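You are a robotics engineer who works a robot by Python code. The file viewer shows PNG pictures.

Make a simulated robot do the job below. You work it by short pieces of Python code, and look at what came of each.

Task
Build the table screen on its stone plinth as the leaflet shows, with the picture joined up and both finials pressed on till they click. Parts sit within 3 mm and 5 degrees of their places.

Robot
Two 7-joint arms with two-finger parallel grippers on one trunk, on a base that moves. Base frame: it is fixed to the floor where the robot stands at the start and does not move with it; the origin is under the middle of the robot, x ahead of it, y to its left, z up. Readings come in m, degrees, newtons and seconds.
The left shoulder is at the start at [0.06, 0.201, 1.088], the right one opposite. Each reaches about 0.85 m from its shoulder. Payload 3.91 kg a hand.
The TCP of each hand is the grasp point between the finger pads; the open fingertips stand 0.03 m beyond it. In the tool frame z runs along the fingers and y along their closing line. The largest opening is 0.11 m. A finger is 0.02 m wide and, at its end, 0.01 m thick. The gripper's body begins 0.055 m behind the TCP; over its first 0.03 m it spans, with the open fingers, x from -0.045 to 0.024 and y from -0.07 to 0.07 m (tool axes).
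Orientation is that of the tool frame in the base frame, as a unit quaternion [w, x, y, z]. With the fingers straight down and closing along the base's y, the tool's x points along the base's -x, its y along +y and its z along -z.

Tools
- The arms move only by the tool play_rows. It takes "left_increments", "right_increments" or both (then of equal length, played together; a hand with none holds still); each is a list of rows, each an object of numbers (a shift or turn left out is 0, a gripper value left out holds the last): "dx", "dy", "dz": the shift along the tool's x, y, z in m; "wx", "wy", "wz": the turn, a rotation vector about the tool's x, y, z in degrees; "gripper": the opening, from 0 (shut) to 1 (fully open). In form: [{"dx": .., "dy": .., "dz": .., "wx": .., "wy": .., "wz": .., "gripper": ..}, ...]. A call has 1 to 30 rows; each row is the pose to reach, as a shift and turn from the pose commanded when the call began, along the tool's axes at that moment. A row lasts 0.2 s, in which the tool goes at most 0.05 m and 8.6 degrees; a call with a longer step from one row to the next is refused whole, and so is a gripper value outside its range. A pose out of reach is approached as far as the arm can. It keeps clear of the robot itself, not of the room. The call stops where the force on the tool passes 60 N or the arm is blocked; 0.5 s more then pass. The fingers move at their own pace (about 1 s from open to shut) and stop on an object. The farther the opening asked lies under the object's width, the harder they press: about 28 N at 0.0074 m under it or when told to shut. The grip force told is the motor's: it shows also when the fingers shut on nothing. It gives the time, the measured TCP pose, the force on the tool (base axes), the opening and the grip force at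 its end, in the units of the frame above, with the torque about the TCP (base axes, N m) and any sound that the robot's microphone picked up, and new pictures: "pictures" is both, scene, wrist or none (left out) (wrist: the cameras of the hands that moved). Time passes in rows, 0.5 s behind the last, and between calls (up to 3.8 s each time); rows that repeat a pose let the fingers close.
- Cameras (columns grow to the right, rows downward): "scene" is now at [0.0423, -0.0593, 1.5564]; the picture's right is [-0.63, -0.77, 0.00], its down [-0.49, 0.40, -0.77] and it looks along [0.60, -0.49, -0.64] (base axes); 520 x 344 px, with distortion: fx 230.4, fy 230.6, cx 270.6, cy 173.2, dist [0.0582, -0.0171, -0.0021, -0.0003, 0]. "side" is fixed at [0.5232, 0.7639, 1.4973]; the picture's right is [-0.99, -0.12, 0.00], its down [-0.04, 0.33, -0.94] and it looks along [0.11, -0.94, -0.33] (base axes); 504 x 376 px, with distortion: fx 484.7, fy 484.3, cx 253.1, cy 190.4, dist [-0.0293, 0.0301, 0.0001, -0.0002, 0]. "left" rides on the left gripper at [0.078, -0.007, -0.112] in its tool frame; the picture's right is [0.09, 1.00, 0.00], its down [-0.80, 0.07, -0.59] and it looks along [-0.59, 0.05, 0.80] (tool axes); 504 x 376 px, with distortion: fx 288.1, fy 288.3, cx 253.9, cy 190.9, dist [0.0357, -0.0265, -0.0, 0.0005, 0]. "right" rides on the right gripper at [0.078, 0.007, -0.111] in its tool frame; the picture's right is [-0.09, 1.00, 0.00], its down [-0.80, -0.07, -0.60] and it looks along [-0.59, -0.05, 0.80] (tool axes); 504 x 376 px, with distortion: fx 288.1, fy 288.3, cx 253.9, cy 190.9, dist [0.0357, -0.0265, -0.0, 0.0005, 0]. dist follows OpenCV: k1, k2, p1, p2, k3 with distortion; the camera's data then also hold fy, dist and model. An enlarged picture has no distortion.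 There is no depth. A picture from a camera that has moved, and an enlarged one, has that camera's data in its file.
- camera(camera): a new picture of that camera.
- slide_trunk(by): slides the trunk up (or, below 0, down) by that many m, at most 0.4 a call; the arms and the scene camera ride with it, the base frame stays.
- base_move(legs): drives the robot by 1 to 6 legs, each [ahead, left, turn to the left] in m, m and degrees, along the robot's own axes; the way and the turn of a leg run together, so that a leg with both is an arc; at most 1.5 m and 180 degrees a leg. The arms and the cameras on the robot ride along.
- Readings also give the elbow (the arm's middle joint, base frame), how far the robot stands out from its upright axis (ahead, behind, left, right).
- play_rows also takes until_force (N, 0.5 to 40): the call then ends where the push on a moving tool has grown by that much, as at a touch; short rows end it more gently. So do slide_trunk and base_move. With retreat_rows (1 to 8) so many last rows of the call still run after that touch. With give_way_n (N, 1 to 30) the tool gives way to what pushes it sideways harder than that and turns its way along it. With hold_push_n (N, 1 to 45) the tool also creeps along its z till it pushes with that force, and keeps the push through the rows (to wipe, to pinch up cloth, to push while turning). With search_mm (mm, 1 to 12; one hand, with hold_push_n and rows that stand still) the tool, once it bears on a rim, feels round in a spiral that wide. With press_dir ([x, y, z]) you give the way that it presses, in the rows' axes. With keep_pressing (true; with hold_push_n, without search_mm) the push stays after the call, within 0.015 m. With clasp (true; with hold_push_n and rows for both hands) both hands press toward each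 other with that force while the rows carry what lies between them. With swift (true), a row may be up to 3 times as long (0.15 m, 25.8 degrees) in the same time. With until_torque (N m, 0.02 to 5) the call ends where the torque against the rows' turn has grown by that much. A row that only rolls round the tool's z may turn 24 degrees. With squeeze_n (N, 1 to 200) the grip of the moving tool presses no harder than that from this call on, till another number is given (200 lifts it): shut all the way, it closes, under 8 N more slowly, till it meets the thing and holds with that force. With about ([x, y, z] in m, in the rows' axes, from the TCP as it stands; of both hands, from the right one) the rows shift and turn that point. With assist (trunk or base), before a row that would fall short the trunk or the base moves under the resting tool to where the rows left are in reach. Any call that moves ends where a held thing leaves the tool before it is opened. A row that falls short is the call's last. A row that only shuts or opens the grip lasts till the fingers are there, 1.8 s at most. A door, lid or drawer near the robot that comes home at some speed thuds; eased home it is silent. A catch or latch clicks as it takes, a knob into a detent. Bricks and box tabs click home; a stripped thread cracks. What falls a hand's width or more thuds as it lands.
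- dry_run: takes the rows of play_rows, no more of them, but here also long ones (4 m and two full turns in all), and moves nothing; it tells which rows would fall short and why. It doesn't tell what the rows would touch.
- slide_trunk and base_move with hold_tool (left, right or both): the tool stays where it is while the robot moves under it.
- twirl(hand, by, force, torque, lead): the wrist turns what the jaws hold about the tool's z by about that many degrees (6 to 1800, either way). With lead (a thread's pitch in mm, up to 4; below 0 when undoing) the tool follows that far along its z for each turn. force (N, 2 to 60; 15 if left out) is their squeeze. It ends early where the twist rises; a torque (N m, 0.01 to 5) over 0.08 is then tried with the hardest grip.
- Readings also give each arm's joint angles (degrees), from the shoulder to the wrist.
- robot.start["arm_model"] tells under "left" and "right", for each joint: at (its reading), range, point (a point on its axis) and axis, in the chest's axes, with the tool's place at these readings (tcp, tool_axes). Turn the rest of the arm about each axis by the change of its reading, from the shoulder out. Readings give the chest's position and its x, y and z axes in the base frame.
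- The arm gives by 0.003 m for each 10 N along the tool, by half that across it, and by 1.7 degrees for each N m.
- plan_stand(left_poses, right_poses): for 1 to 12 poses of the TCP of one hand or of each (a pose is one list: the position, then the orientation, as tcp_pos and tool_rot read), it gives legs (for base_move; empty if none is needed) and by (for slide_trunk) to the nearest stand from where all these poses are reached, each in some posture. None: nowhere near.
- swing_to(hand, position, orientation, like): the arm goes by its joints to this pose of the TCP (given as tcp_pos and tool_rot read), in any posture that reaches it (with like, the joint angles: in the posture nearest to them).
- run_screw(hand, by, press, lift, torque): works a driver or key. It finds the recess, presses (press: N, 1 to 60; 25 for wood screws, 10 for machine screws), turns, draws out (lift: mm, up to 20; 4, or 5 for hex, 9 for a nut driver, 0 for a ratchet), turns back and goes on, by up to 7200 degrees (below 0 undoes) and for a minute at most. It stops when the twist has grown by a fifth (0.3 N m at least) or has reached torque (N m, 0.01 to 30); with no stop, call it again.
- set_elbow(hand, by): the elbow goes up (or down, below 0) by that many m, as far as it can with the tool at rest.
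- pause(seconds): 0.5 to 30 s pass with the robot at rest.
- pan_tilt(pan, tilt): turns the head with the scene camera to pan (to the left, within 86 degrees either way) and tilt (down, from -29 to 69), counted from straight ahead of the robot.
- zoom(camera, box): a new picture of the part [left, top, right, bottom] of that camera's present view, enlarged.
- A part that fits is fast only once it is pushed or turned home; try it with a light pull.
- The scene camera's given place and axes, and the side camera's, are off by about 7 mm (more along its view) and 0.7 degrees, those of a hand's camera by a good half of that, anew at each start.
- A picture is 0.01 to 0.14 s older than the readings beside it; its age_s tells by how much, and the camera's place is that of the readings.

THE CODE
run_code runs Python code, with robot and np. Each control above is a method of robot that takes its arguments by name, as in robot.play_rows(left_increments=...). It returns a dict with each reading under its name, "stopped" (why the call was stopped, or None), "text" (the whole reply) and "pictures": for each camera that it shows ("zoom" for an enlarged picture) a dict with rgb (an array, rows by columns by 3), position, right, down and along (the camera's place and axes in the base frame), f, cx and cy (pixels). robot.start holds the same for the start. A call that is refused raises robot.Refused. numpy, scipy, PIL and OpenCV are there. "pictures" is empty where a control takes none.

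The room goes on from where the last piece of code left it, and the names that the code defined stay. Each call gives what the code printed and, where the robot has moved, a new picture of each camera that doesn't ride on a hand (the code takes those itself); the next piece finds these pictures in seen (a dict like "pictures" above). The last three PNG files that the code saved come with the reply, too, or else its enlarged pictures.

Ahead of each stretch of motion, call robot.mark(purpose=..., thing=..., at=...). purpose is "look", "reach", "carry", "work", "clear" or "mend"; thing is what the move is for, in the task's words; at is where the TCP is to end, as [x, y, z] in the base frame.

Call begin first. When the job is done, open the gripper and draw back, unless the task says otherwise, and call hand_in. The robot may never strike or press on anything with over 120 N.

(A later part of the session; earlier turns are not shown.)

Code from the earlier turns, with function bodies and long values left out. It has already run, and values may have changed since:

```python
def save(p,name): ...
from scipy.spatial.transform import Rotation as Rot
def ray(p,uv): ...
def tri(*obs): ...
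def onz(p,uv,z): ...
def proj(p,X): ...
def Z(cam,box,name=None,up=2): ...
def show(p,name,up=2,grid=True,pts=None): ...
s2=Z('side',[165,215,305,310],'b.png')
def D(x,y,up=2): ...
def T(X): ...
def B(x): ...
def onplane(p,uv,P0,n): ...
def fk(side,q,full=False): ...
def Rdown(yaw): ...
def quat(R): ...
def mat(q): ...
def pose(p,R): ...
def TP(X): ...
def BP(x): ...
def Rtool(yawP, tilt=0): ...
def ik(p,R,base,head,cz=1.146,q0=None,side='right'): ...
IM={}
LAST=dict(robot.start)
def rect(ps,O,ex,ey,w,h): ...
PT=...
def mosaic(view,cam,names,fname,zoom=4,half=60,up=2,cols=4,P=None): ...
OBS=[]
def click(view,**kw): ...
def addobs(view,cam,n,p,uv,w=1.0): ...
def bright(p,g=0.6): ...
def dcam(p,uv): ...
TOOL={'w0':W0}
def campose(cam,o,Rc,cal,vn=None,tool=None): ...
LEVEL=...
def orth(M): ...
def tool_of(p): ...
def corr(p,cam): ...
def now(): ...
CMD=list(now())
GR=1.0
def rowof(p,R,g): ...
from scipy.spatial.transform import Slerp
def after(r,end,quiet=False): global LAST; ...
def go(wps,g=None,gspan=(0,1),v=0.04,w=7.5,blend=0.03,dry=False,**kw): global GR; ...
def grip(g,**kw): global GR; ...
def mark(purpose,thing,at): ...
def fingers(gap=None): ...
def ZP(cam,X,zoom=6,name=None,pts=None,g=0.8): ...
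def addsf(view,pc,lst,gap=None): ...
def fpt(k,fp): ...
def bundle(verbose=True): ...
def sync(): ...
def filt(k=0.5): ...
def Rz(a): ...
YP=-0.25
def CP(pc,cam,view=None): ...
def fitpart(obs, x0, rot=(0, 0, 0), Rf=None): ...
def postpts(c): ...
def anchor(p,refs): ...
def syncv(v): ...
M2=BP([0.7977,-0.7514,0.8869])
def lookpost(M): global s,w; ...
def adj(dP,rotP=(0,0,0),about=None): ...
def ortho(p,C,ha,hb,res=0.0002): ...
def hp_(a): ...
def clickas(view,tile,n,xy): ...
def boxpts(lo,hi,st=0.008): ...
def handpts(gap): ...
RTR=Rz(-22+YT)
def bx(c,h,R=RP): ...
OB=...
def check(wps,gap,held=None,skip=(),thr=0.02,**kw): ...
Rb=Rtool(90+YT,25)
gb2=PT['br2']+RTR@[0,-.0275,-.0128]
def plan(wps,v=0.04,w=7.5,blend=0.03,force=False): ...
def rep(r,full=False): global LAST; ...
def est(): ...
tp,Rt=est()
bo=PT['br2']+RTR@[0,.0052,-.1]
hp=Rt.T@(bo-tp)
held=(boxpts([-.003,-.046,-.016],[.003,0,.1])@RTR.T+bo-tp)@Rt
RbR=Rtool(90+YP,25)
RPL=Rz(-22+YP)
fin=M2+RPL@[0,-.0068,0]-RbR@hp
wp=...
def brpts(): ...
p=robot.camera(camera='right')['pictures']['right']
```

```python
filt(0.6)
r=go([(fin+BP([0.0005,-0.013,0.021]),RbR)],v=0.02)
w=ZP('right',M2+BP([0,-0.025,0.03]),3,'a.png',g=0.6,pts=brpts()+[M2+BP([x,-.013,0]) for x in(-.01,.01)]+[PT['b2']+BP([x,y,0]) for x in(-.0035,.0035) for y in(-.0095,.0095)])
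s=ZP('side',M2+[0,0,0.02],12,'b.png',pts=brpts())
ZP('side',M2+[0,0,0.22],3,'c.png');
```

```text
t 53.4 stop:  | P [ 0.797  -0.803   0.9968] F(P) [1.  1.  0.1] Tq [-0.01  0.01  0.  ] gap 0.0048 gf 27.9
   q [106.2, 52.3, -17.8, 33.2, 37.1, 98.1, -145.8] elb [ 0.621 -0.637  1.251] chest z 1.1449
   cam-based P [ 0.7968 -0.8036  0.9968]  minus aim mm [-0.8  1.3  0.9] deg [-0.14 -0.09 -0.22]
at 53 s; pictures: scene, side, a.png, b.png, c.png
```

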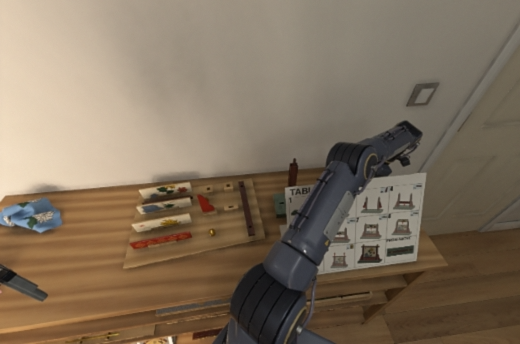

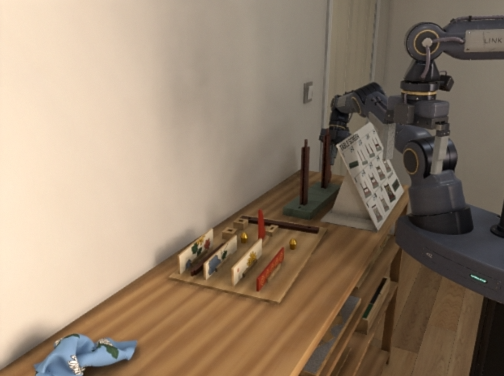

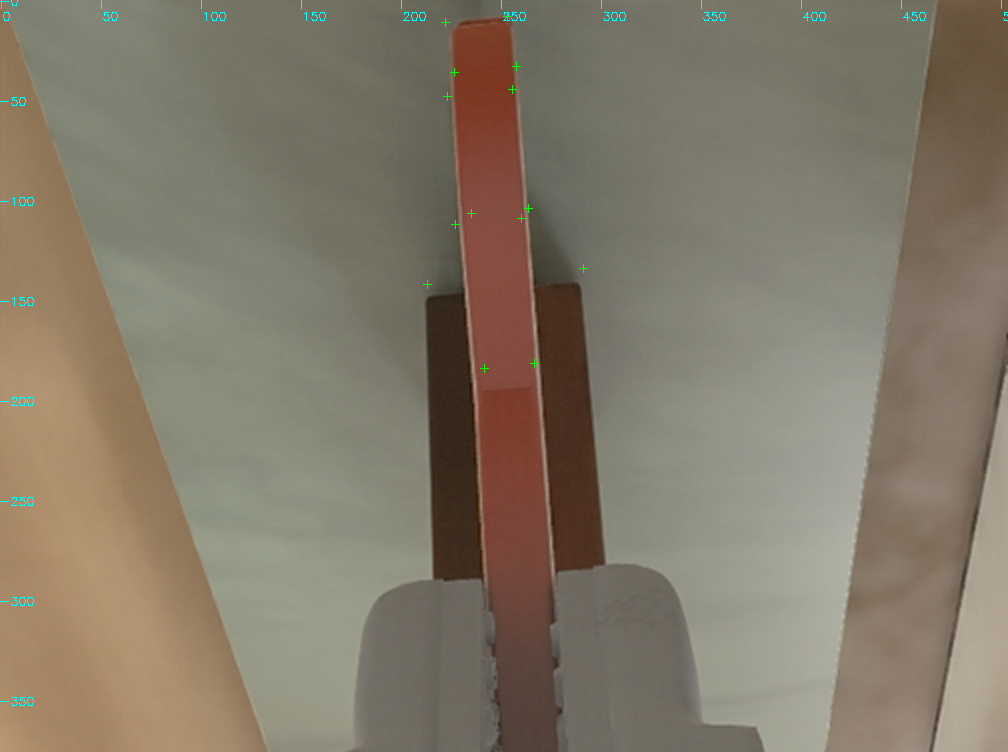

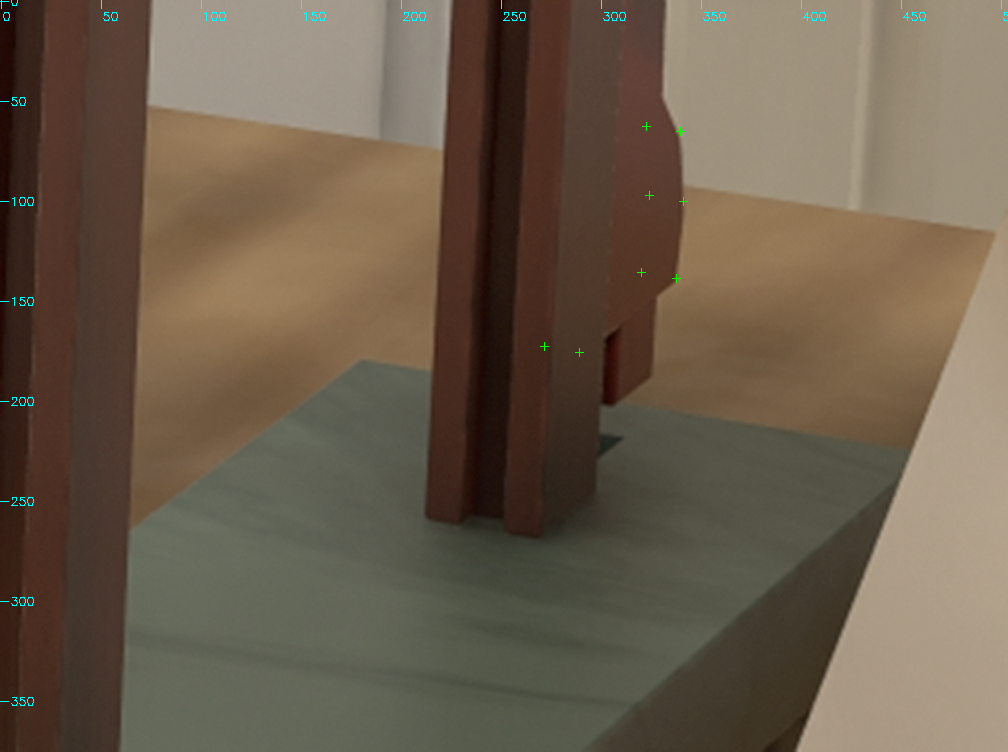

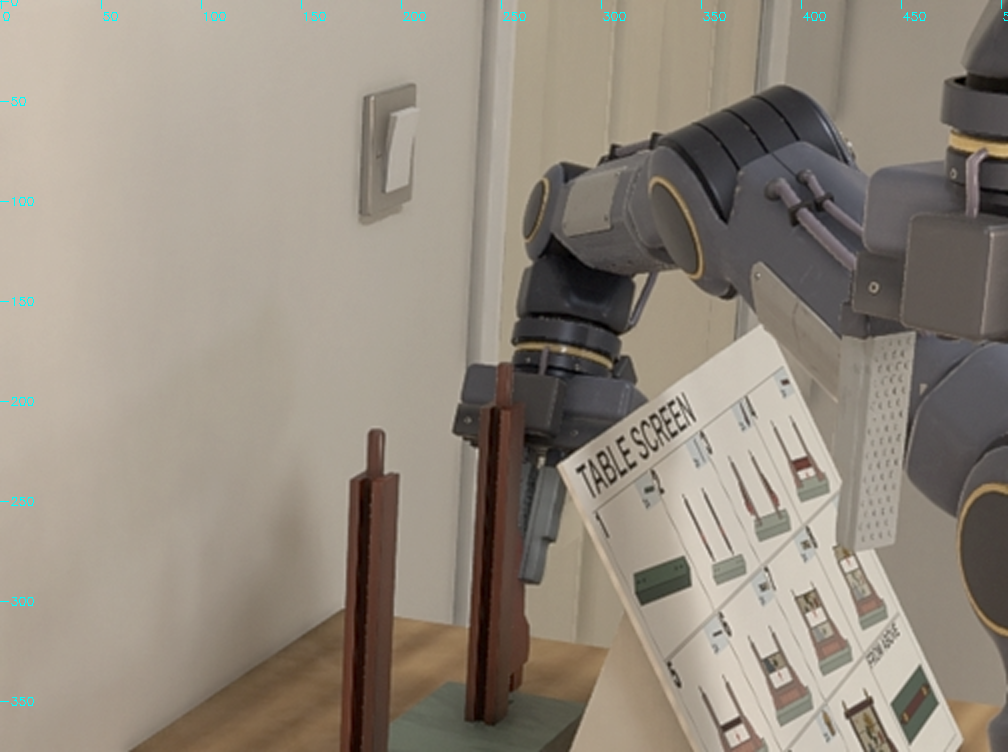

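```python
r=go([adj([0.0005,0.0113,-0.003])],v=0.003,until_force=4)
w=ZP('right',M2+BP([0,-0.025,0.03]),3,'a.png',g=0.6,pts=brpts()+[M2+BP([x,-.013,0]) for x in(-.01,.01)])
s=ZP('side',M2+BP([0,-0.03,0.01]),20,'b.png')
```

```text
t 55.0 stop:  | P [ 0.7982 -0.7924  0.9923] F(P) [ 1.1  0.5 -0.2] Tq [ 0.01 -0.02  0.03] gap 0.0048 gf 28.2
   q [104.6, 50.2, -17.9, 38.2, 36.6, 95.5, -146.6] elb [ 0.623 -0.628  1.262] chest z 1.1449
   cam-based P [ 0.7968 -0.7916  0.9935]  minus aim mm [-1.2  2.   0.5] deg [-0.18 -0.12 -0.23]
at 55 s; pictures: scene, side, a.png, b.png
```

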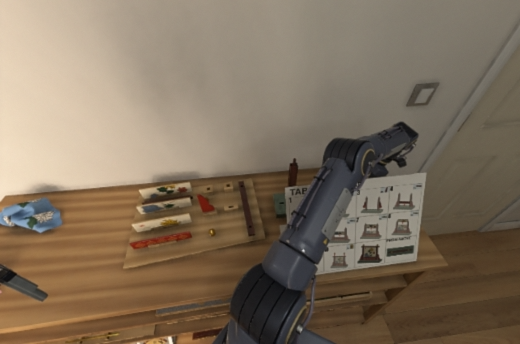

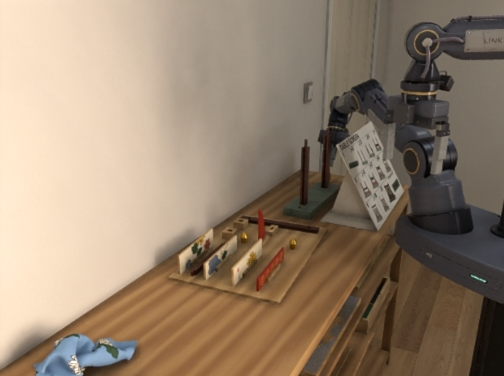

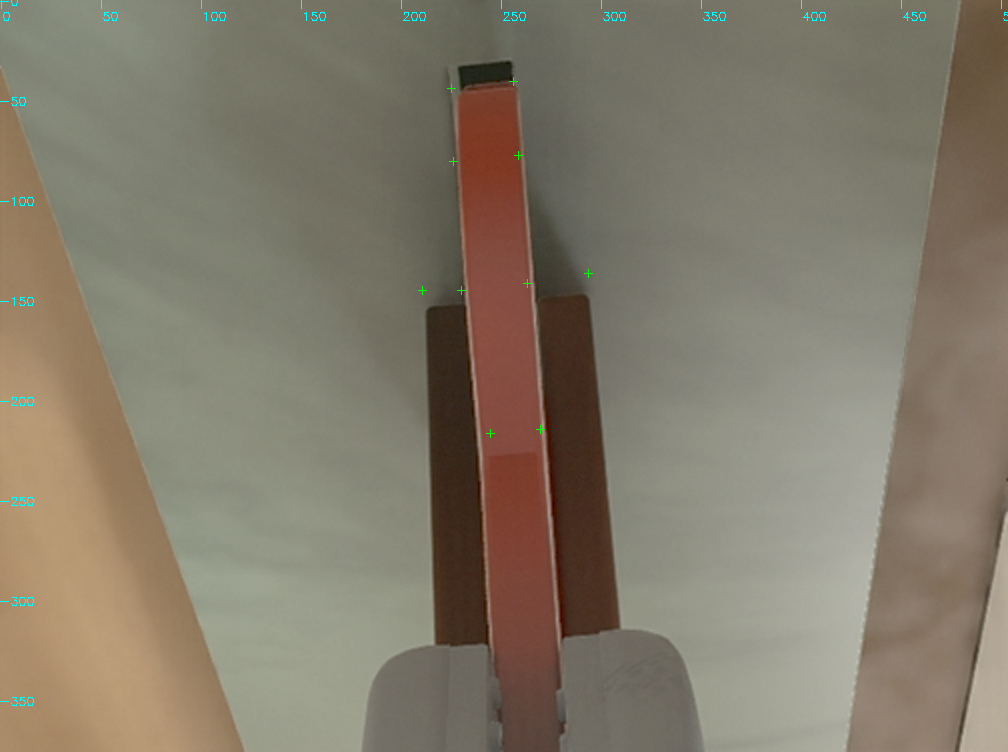

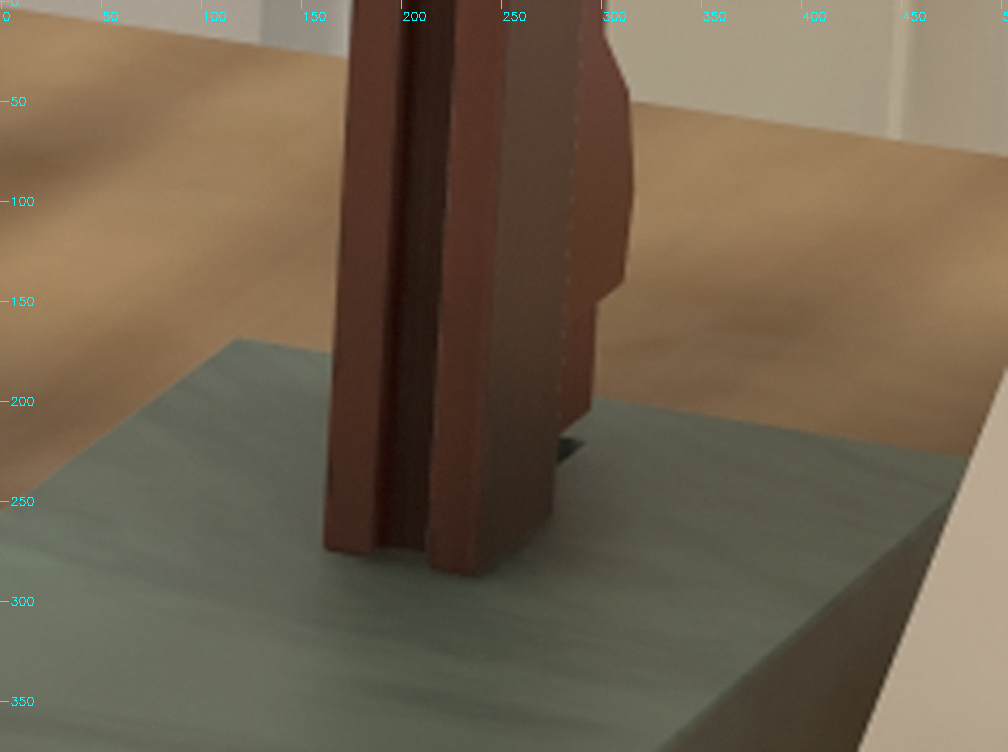

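```python
r=go([adj([0.0006,0.0004,-0.002]),adj([0.0006,0.0004,-0.022])],v=0.003,until_force=6,blend=0.0005)
w=ZP('right',M2+BP([0,-0.025,0.03]),3,'a.png',g=0.6)
s=ZP('side',M2+BP([0,-0.03,0.01]),20,'b.png')
```

```text
t 57.4 stop: stopped in row 9 (right hand): the force on the tool changed by as muc | P [ 0.7989 -0.7911  0.9752] F(P) [ 0.5 -0.1  0.8] Tq [ 0.01 -0.02  0.02] gap 0.0048 gf 27.8
   q [104.6, 51.9, -17.5, 37.9, 36.6, 94.2, -146.9] elb [ 0.628 -0.631  1.253] chest z 1.1448
   cam-based P [ 0.7972 -0.7918  0.9756]  minus aim mm [-1.5  1.4  4.7] deg [ 0.03 -0.03 -0.1 ]
at 57 s; pictures: scene, side, a.png, b.png
```

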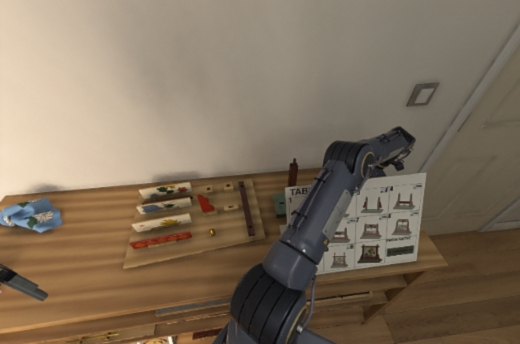

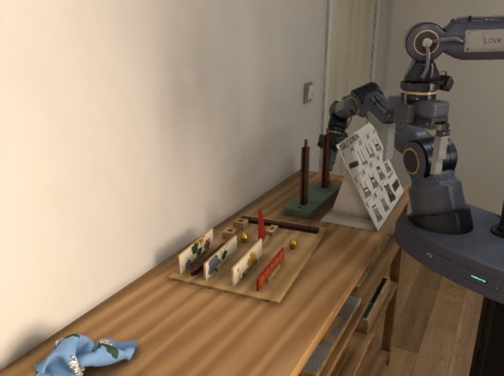

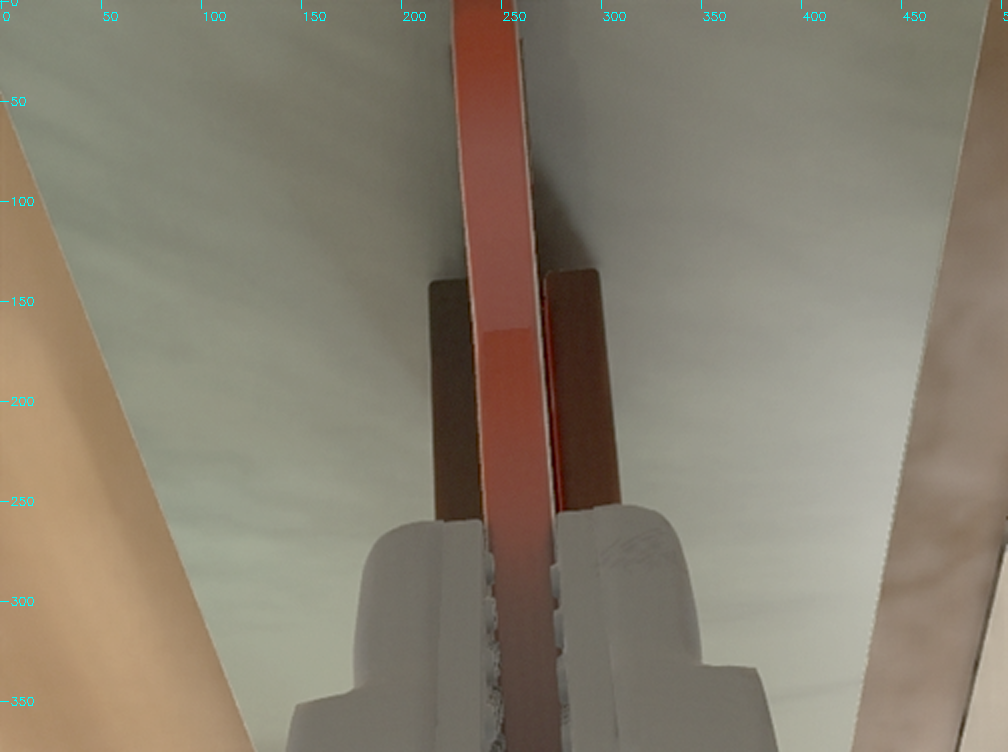

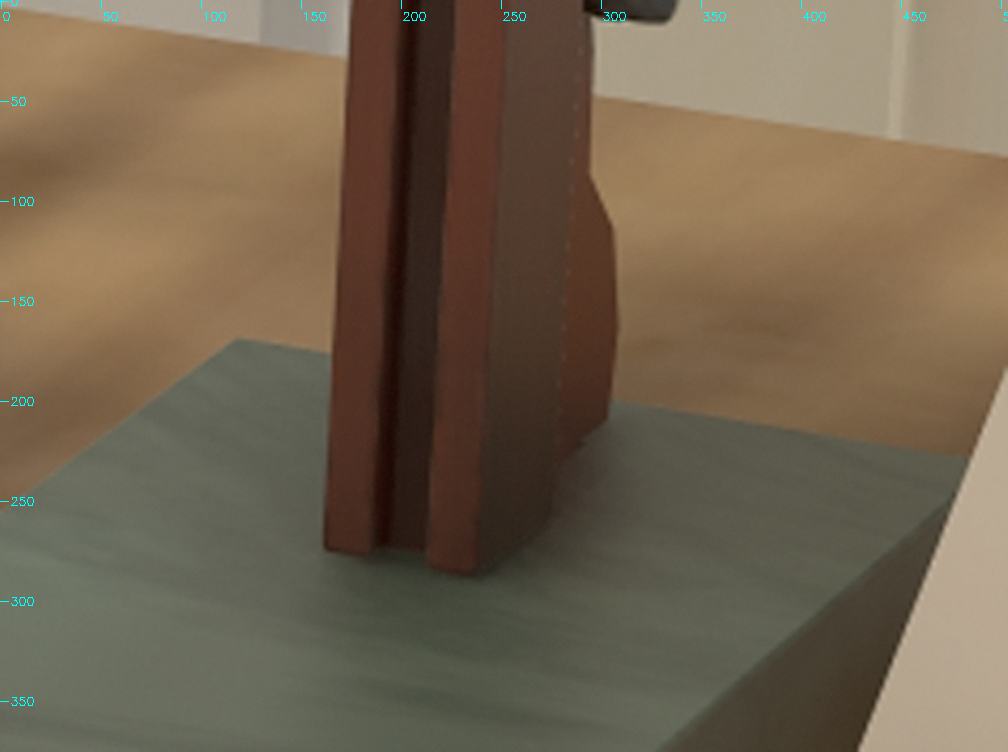

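```python
OB['brR']=bx(M2+BP([0,-.03,.05]),[.003,.023,.05])
gb1=PT['br1']+RTR@[0,-.0275,-.0128]
wpa=[(CMD[0]+BP([0,-0.018,0.05]),Rtool(90,22),0.025),(BP([0.785,-0.822,1.09]),Rtool(90,12)),(BP([0.752,-0.79,1.14]),Rtool(90,12))]
wpb=[(BP([0.752,-0.50,1.14]),Rtool(92,18)),(BP([0.79,-0.31,1.09]),Rb),(gb1-Rb[:,2]*0.045,Rb,0.025)]
check(wpa+wpb,0.024);go(wpa+wpb,dry=True)
```

```text
clearances {('finger', 'postR'): (np.float64(6.9), 0.01), ('finger', 'brR'): (np.float64(8.2), 0.06), ('body', 'postR'): (np.float64(11.8), 0.01), ('finger', 'pegR'): (np.float64(18.2), 0.26), ('finger', 'pegL'): (np.float64(19.7), 0.56), ('finger', 'br1'): (np.float64(8.8), 0.99)}
24 rows every row is in reach
at 57 s; pictures: scene, side
```

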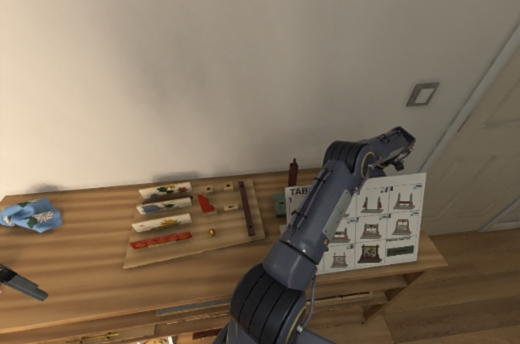

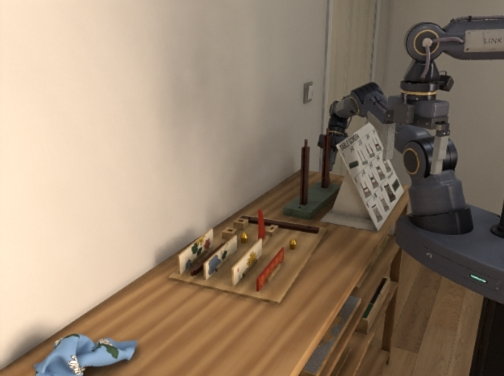

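```python
mark('clear','bracket',wpa[1][0])
r=grip(0.22)
r=go(wpa[:2],v=0.035)
mark('reach','bracket',gb1)
r=go([(BP([0.752,-0.79,1.15]),Rtool(90,12)),(BP([0.752,-0.50,1.15]),Rtool(92,18))]+wpb[1:],v=0.04)
mosaic('w9','right',['br1','fin1','fin2','apronTR','topTR','botTR','midTR','apronTL'],'a.png');TOOL['w9']=now()
IM['w9']=ZP('right',B([0.863,-0.24,0.88]),3,'b.png',g=0.6)
```

```text
t 58.2 stop:  | P [ 0.799  -0.7913  0.9751] F(P) [0.1 0.1 0.2] Tq [0.01 0.01 0.  ] gap 0.0239 gf 0.1
   q [104.6, 52.0, -17.5, 37.7, 36.6, 94.3, -146.8] elb [ 0.629 -0.63   1.25 ] chest z 1.1449
   cam-based P [ 0.7972 -0.7921  0.9756]  minus aim mm [ 0.  -0.3  0. ] deg [ 0.04  0.03 -0.1 ]
t 60.0 stop:  | P [ 0.7854 -0.8213  1.0916] F(P) [0.9 0.2 0. ] Tq [ 0.02 -0.01 -0.02] gap 0.0239 gf 0.1
   q [104.1, 39.6, -21.4, 38.7, 29.9, 95.4, -146.1] elb [ 0.612 -0.605  1.316] chest z 1.1449
   cam-based P [ 0.7854 -0.8211  1.0917]  minus aim mm [0.4 0.9 1.7] deg [-0.01 -0.07  0.03]
t 65.1 stop:  | P [ 0.8005 -0.2672  1.0136] F(P) [-0.1 -0.2  0.1] Tq [-0.03 -0.02  0.  ] gap 0.0239 gf 0.1
   q [50.7, 21.1, 3.0, 97.0, 14.8, 45.6, -95.7] elb [ 0.596 -0.449  1.407] chest z 1.1436
   cam-based P [ 0.7989 -0.2693  1.0142]  minus aim mm [-0.6 -2.5  1.8] deg [-0.17  0.14 -0.1 ]
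at 65 s; pictures: scene, side, a.png, b.png
```

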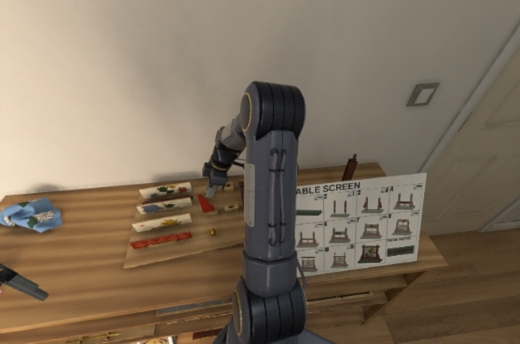

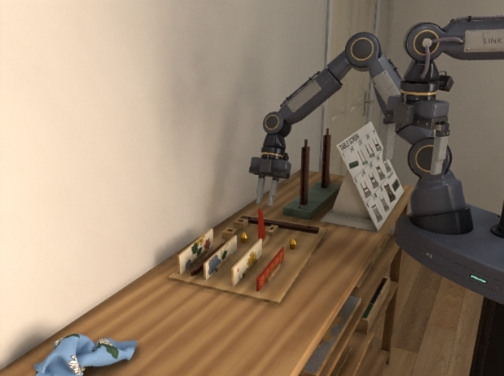

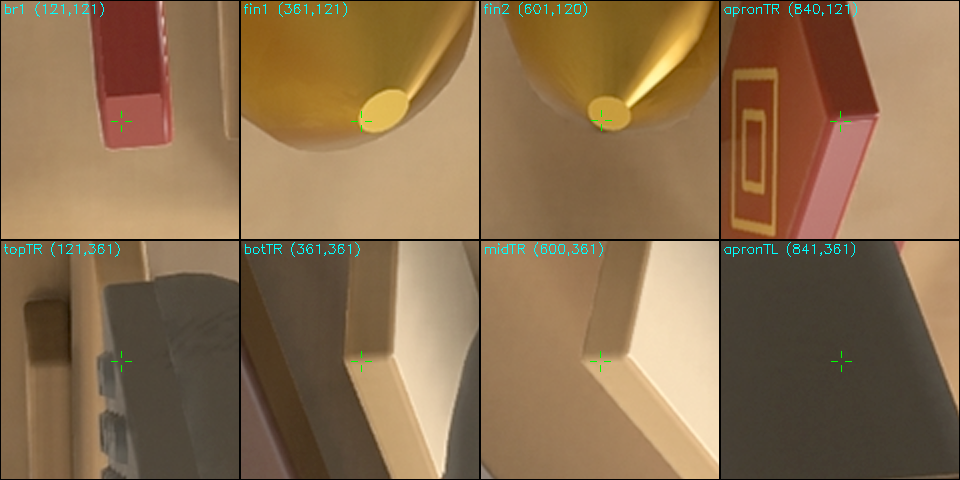

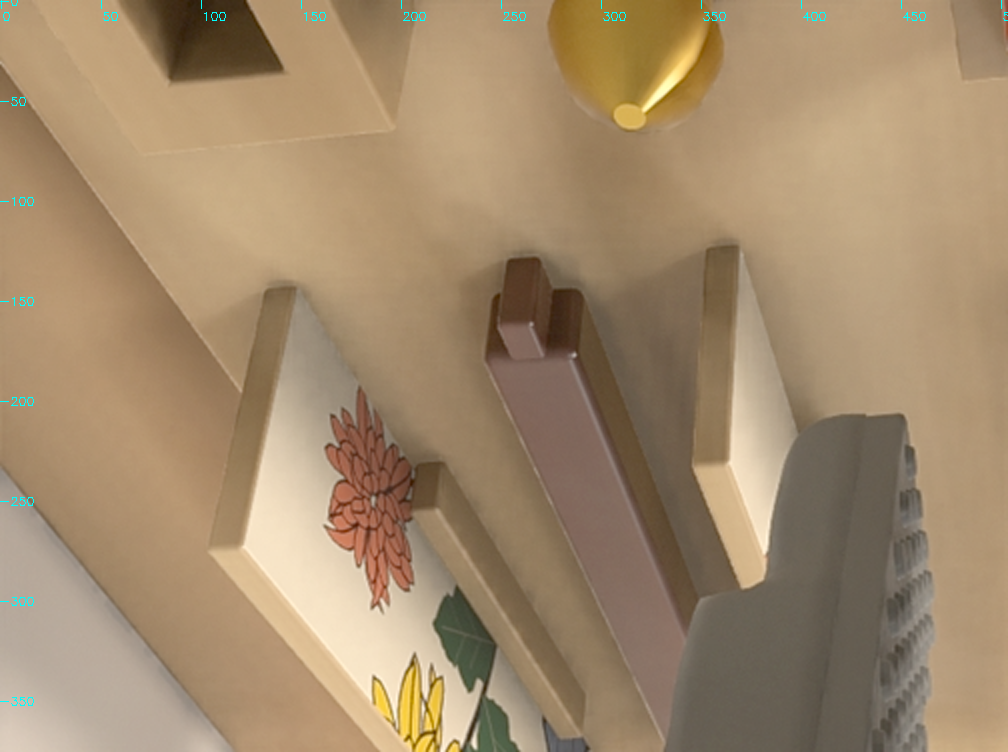

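```python
click('w9',br1=(137,121),fin1=(384,111),fin2=(609,113),apronTR=(855,118),botTR=(369,358),midTR=(605,358))
PT['railTR']=B([.86,-.256,.88]);PT['railTL']=B([.86,-.07,.88]);LEVEL.append(['railTL','railTR'])
addobs('w9','right','railTR',IM['w9']['raw'],D(516,324));clickas('w0','botTR','railTR',(312,612));addobs('w5','right','railTL',IM['w5']['raw'],D(621,670));addobs('side','side','railTL',s2,D(192,438),0.5)
clickas('c1','botTR','railTR',(141,812))
bundle();syncv('w9');print(T(PT['railTR']),T(PT['railTL']))
gb1=PT['br1']+RTR@[0,-.0275,-.0128]
r=go([(gb1,Rb)],g=0.16,v=0.02)
r=grip(0.0)
tp,Rt=est()
bo=PT['br1']+RTR@[0,.0052,-.1];hp=Rt.T@(bo-tp);print(hp,RTR.T@(bo-tp))
held=(boxpts([-.003,-.046,-.016],[.003,0,.1])@RTR.T+bo-tp)@Rt
del OB['br1']
M1=PT['m1'].copy();print(TP(M1),TP(PT['pegL']),TP(PT['b1']))
RbL=Rtool(-90+YP,25)
fin=M1+RPL@[0,.0068,0]-RbL@hp;print('final',TP(fin))
wp=[(CMD[0]+[0,0,0.028],CMD[1],0.008,0.004),(BP([0.80,-0.275,1.035]),Rtool(60,25)),(BP([0.805,-0.34,1.04]),Rtool(-15,25)),(BP([0.80,-0.455,1.03]),RbL),(fin+BP([0,0.02,0.024]),RbL,0.015)]
check(wp,0.006,held);go(wp,dry=True,w=8.3)
```

```text
rms 0.7283425102972337 fing [ 0.5 -0.4 -0.5 -0.3  0.2  0.1  0.3  0.4 -1.   0.3 -0.2  0.   0.1  0.3
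  0.  -0.5  1.  -0.1  0.2  0.3 -1.6 -0.2] [ 0.0009  0.     -0.0003]
  out c1 apronTR [-2.3  0. ]
  out c0 botTL [-0.2  3. ]
  out c0 botTR [-0.3 -2.4]
  out c1 railTR [5.9 0.1]
side [-0.8  2.1  4.2] [-0.08  0.13 -0.14]
scene [-6.9 -7.8 -4.7] [-0.38  0.05 -0.61]
right [-3.5  2.   2.9] [-0.04  0.02  0.24]
c0 [ 0.3 -0.3  0.1] [0.   0.04 0.05]
c1 [-0.   0.4  0.3] [-0.01  0.   -0.03]
w0 [-0.  -0.4 -1. ] [ 0.01  0.02 -0.07]
w1 [0.  0.4 0.9] [-0.02  0.04  0.06]
w2 [-0.8  0.2  0.1] [0.01 0.02 0.05]
w3 [ 0.3 -0.1 -0. ] [-0.02 -0.04  0.  ]
w4 [-0.3 -0.  -0.1] [-0.02  0.01 -0.01]
w5 [0.4 0.2 0.1] [-0.01  0.02 -0.01]
w7 [-0.4 -0.  -0. ] [-0.    0.01 -0.  ]
w8 [-0.3 -1.   0.4] [ 0.03 -0.03 -0.02]
w9 [ 1.1  0.4 -0.5] [ 0.03 -0.05 -0.01]
[ 0.8565 -0.2549  0.8824] [ 0.8621 -0.0715  0.8826]
t 66.7 stop:  | P [ 0.799  -0.2474  0.9707] F(P) [-0.3  0.3  0.4] Tq [0.01 0.02 0.01] gap 0.018 gf 0.1
   q [50.3, 26.8, 4.0, 97.9, 15.8, 38.7, -96.8] elb [ 0.62  -0.44   1.388] chest z 1.1436
   cam-based P [ 0.7985 -0.2484  0.9714]  minus aim mm [ 1.2 -0.2 -0.2] deg [ 0.15 -0.1  -0.12]
t 67.5 stop:  | P [ 0.7984 -0.2466  0.9712] F(P) [ 0.2 -0.3  0.1] Tq [ 0.01  0.   -0.02] gap 0.0049 gf 27.3
   q [50.2, 26.9, 4.0, 97.6, 15.7, 38.9, -96.7] elb [ 0.619 -0.439  1.386] chest z 1.1436
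   cam-based P [ 0.7983 -0.2483  0.9716]  minus aim mm [ 1.1 -0.   0. ] deg [ 0.24 -0.06 -0.13]
[0.008  0.0013 0.0925] [-0.0011  0.0322 -0.0871]
[ 0.7986 -0.5516  0.8872] [ 0.7989 -0.5516  1.1172] [ 0.7987 -0.5187  0.8872]
final [ 0.7975 -0.513   0.9744]
clearances {('held', 'tray'): (np.float64(3.7), 0.01), ('held', 'br1h'): (np.float64(-7.2), 0.02), ('held', 'plinth'): (np.float64(8.2), 1.0), ('held', 'postL'): (np.float64(13.5), 1.0)}
32 rows right hand would fall short: row 14, 15, 16 (row 14: joint 6, 7 at its end (1 is at the shoulder); short by 0.004 m and 52.0 degrees; another posture of the arm reaches the last pose; with assist the robot looks for a place from which the rows are in reach)
at 68 s; pictures: scene, side
```

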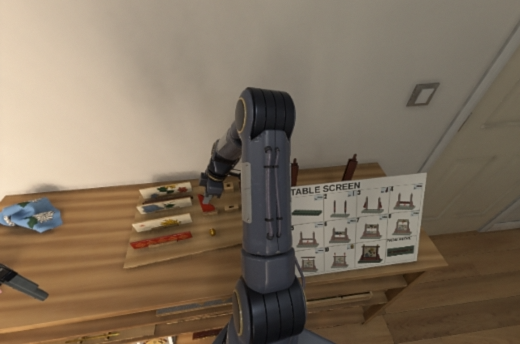

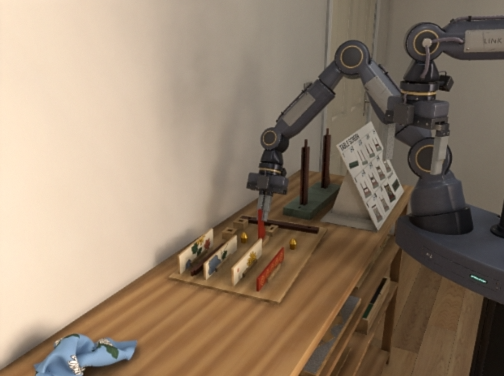

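```python
def rowsof(ps,gs):
    rows=[];prev=np.zeros(3)
    for (p,R),g in zip(ps,gs):
        o=rowof(p,R,g);v_=np.array([o['wx'],o['wy'],o['wz']]);n=np.linalg.norm(v_)
        if n>90:
            alt=v_*(n-360)/n
            if np.linalg.norm(alt-prev)<np.linalg.norm(v_-prev): v_=alt
        o.update(wx=float(v_[0]),wy=float(v_[1]),wz=float(v_[2]));prev=v_;rows.append(o)
    return rows
def go(wps,g=None,gspan=(0,1),v=0.04,w=7.5,blend=0.03,dry=False,**kw):
    global GR
    ps=plan(wps,v,w,blend);n=len(ps)
    gs=[None]*n if g is None else [GR+(g-GR)*np.clip(((i+1)/n-gspan[0])/(gspan[1]-gspan[0]),0,1) for i in range(n)]
    if dry:
        k=max(1,(n+29)//30);pp=ps[::-1][::k][::-1];print(n,'rows',robot.dry_run(right_increments=rowsof(pp,[None]*len(pp)))['text']);return
    for i in range(0,n,30):
        r=robot.play_rows(right_increments=rowsof(ps[i:i+30],gs[i:i+30]),**kw)
        end=ps[i:i+30][-1];CMD[:]=end
        if r['stopped']: break
    if g is not None: GR=g
    p,R=after(r,end)
    if r['stopped']: CMD[0]=p
    return r
OBS[:]=[o for o in OBS if not(o['view']=='c1' and o['n']=='railTR')]
wp=[(CMD[0]+[0,0,0.026],CMD[1],0.008,0.004),(BP([0.80,-0.275,1.03]),Rtool(60,25)),(BP([0.805,-0.35,1.035]),Rtool(-15,25)),(fin+BP([0,0.05,0.05]),Rtool(-75,25)),(fin+BP([0,0.022,0.032]),RbL)]
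check(wp,0.006,held);go(wp,dry=True,w=8.3)
```

```text
clearances {('held', 'tray'): (np.float64(3.7), 0.01), ('held', 'br1h'): (np.float64(-7.2), 0.02), ('held', 'plinth'): (np.float64(16.2), 1.0), ('held', 'postL'): (np.float64(15.5), 1.0)}
29 rows every row is in reach
at 68 s; pictures: scene, side
```

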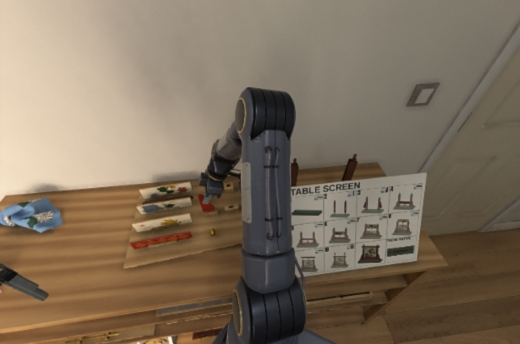

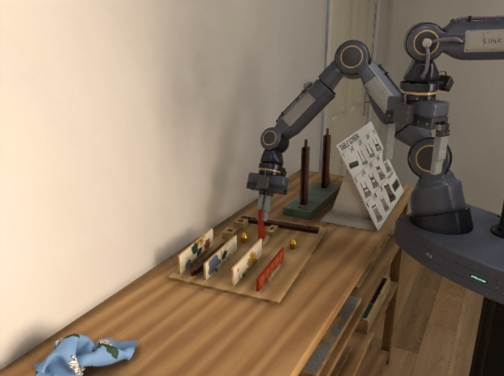

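```python
mark('carry','bracket',fin)
r=go(wp,w=8.3)
def brpts():
    tp,Rt=now();Rl=Rt@Rtool(90+YP,25).T@RPL;o=tp+Rt@(hp*[1,0,1])
    return [o+Rl@[x,-s_/1000,h/1000] for x in(-.003,.003) for s_,h in[(0,0),(0,100),(44,0),(45.5,13),(42,26)]]
def lookbr():
    global w,s
    w=ZP('right',M1+BP([0,0.025,0.02]),3,'a.png',g=0.6,pts=brpts()+[M1+BP([x,.013,0]) for x in(-.01,.01)]+[PT['b1']+BP([x,y,0]) for x in(-.0035,.0035) for y in(-.0095,.0095)])
    s=ZP('side',M1+BP([0,0.02,0.045]),8,'b.png',pts=brpts()+fingers())
lookbr()
```

```text
t 73.8 stop:  | P [ 0.7986 -0.4899  1.006 ] F(P) [-0.1 -0.4 -0.9] Tq [0.01 0.02 0.03] gap 0.0049 gf 28.1
   q [4.7, 38.7, -74.1, 100.8, 6.5, 44.0, 84.3] elb [ 0.579 -0.29   1.388] chest z 1.1436
   cam-based P [ 0.7978 -0.4887  1.0053]  minus aim mm [ 0.3  2.2 -1.1] deg [-0.01 -0.06 -0.16]
at 74 s; pictures: scene, side, a.png, b.png
```

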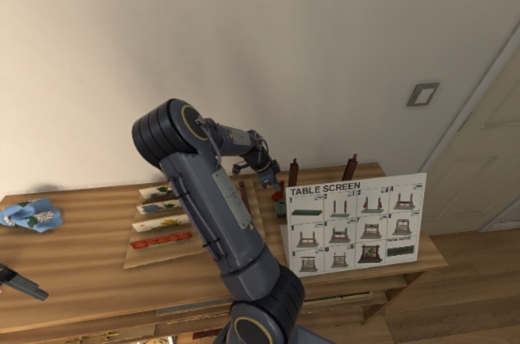

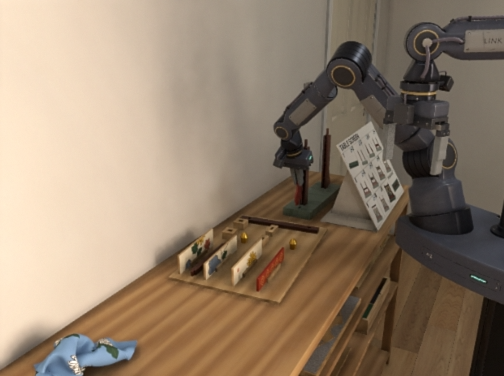

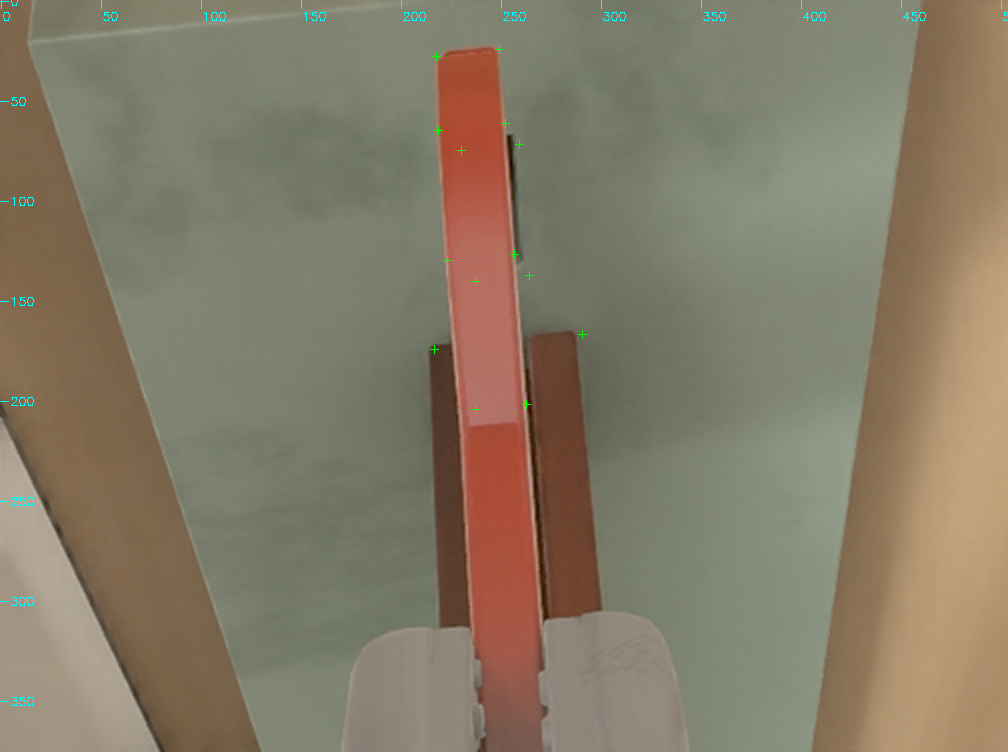

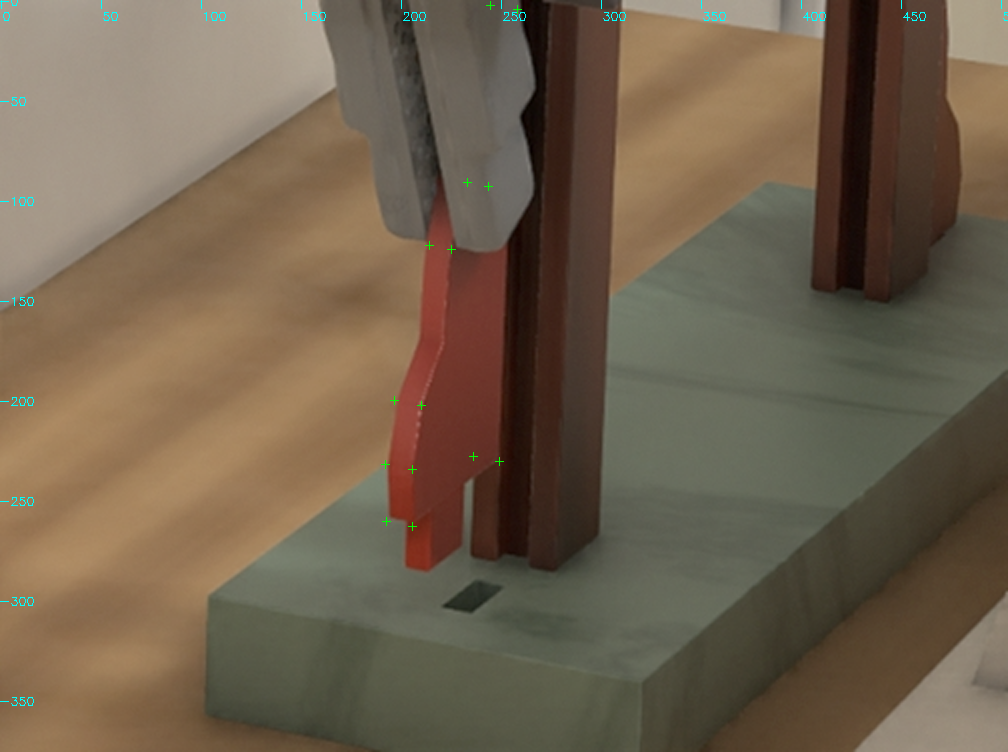

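```python
r=go([adj([0.0007,-0.012,-0.008]),adj([0.0007,-0.0225,-0.0135])],v=0.005,until_force=4)
lookbr()
s=ZP('side',M1+BP([0,0.025,0.01]),20,'c.png')
```

```text
t 75.8 stop: stopped in row 8 (right hand): the force on the tool changed by as muc | P [ 0.8006 -0.5061  0.9953] F(P) [ 0.7  1.2 -0.7] Tq [ 0.09 -0.02  0.03] gap 0.0049 gf 27.9
   q [8.9, 38.7, -72.1, 100.9, 7.2, 41.7, 82.0] elb [ 0.593 -0.293  1.381] chest z 1.1436
   cam-based P [ 0.7993 -0.5066  0.9955]  minus aim mm [1.1 6.9 2.5] deg [ 0.12  0.05 -0.  ]
at 76 s; pictures: scene, side, a.png, b.png, c.png
```

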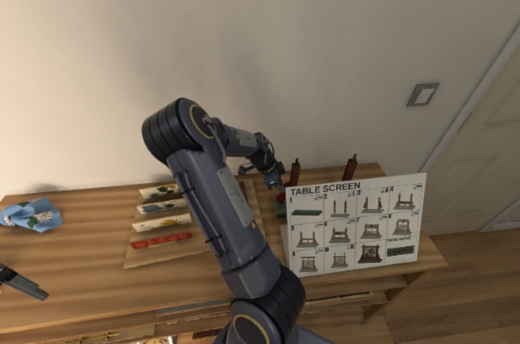

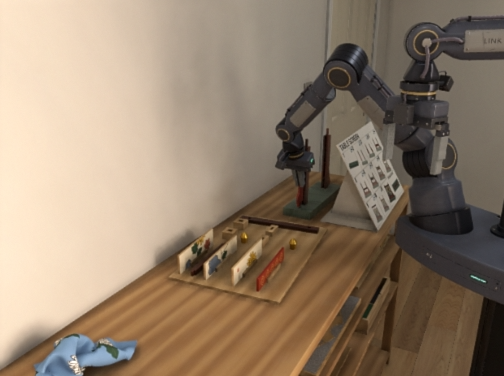

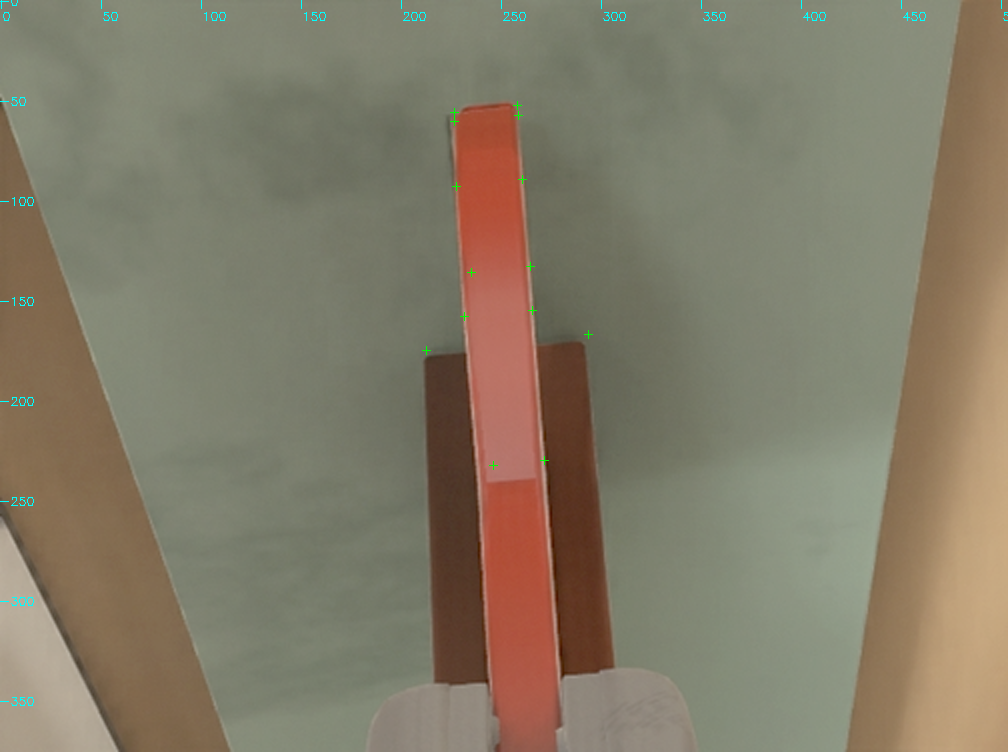

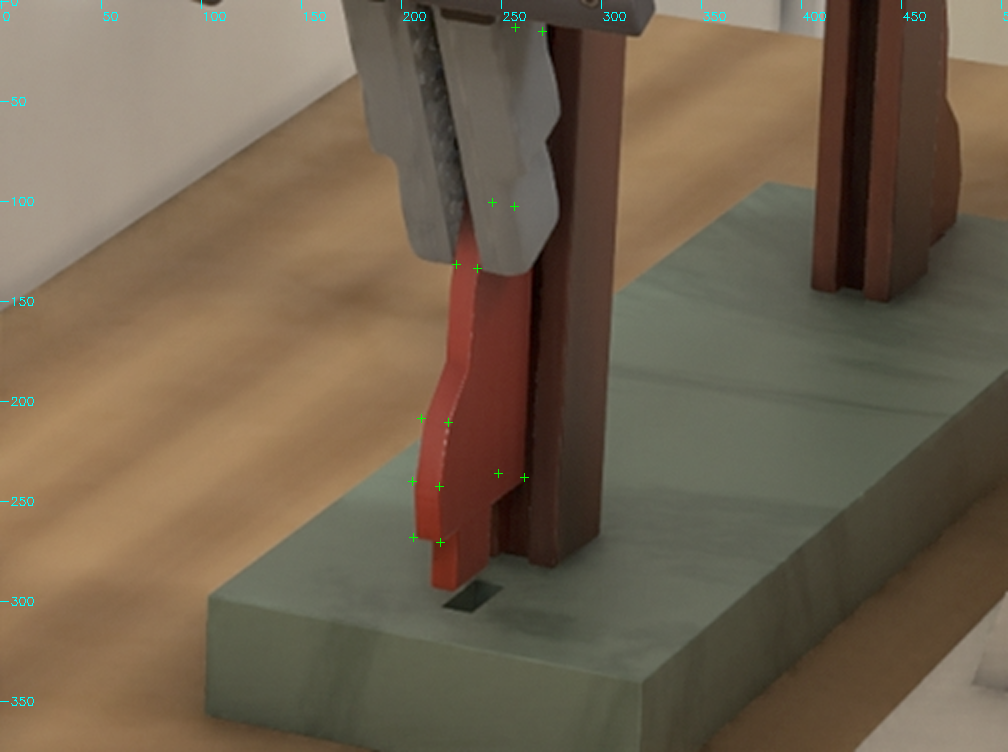

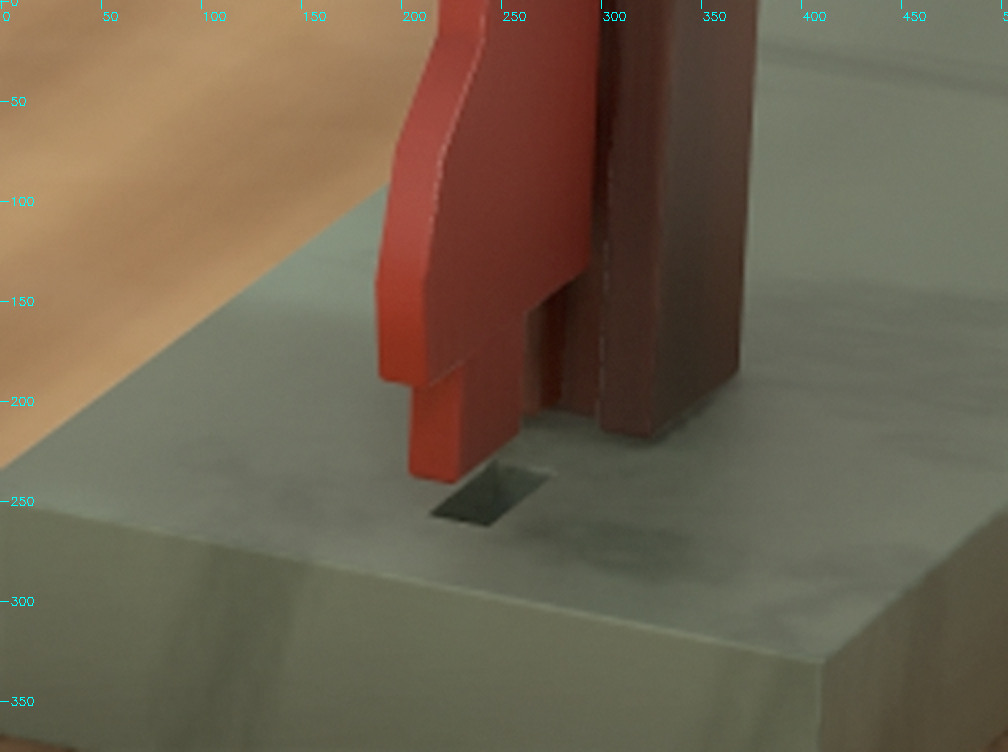

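```python
r=go([adj([-0.001,0.0005,0]),adj([-0.001,-0.0062,-0.003])],v=0.002,until_force=4,blend=0.0002)
lookbr()
s=ZP('side',M1+BP([0,0.025,0.01]),20,'b.png')
```

```text
t 77.6 stop:  | P [ 0.7991 -0.5115  0.9922] F(P) [ 1.  -0.4  0.5] Tq [ 0.03 -0.08  0.05] gap 0.0049 gf 28.7
   q [9.7, 38.6, -71.9, 101.4, 7.2, 40.7, 81.5] elb [ 0.598 -0.295  1.383] chest z 1.1436
   cam-based P [ 0.7975 -0.5131  0.9923]  minus aim mm [-0.8 -0.3 -0.2] deg [-0.08 -0.02 -0.02]
at 78 s; pictures: scene, side, a.png, b.png
```

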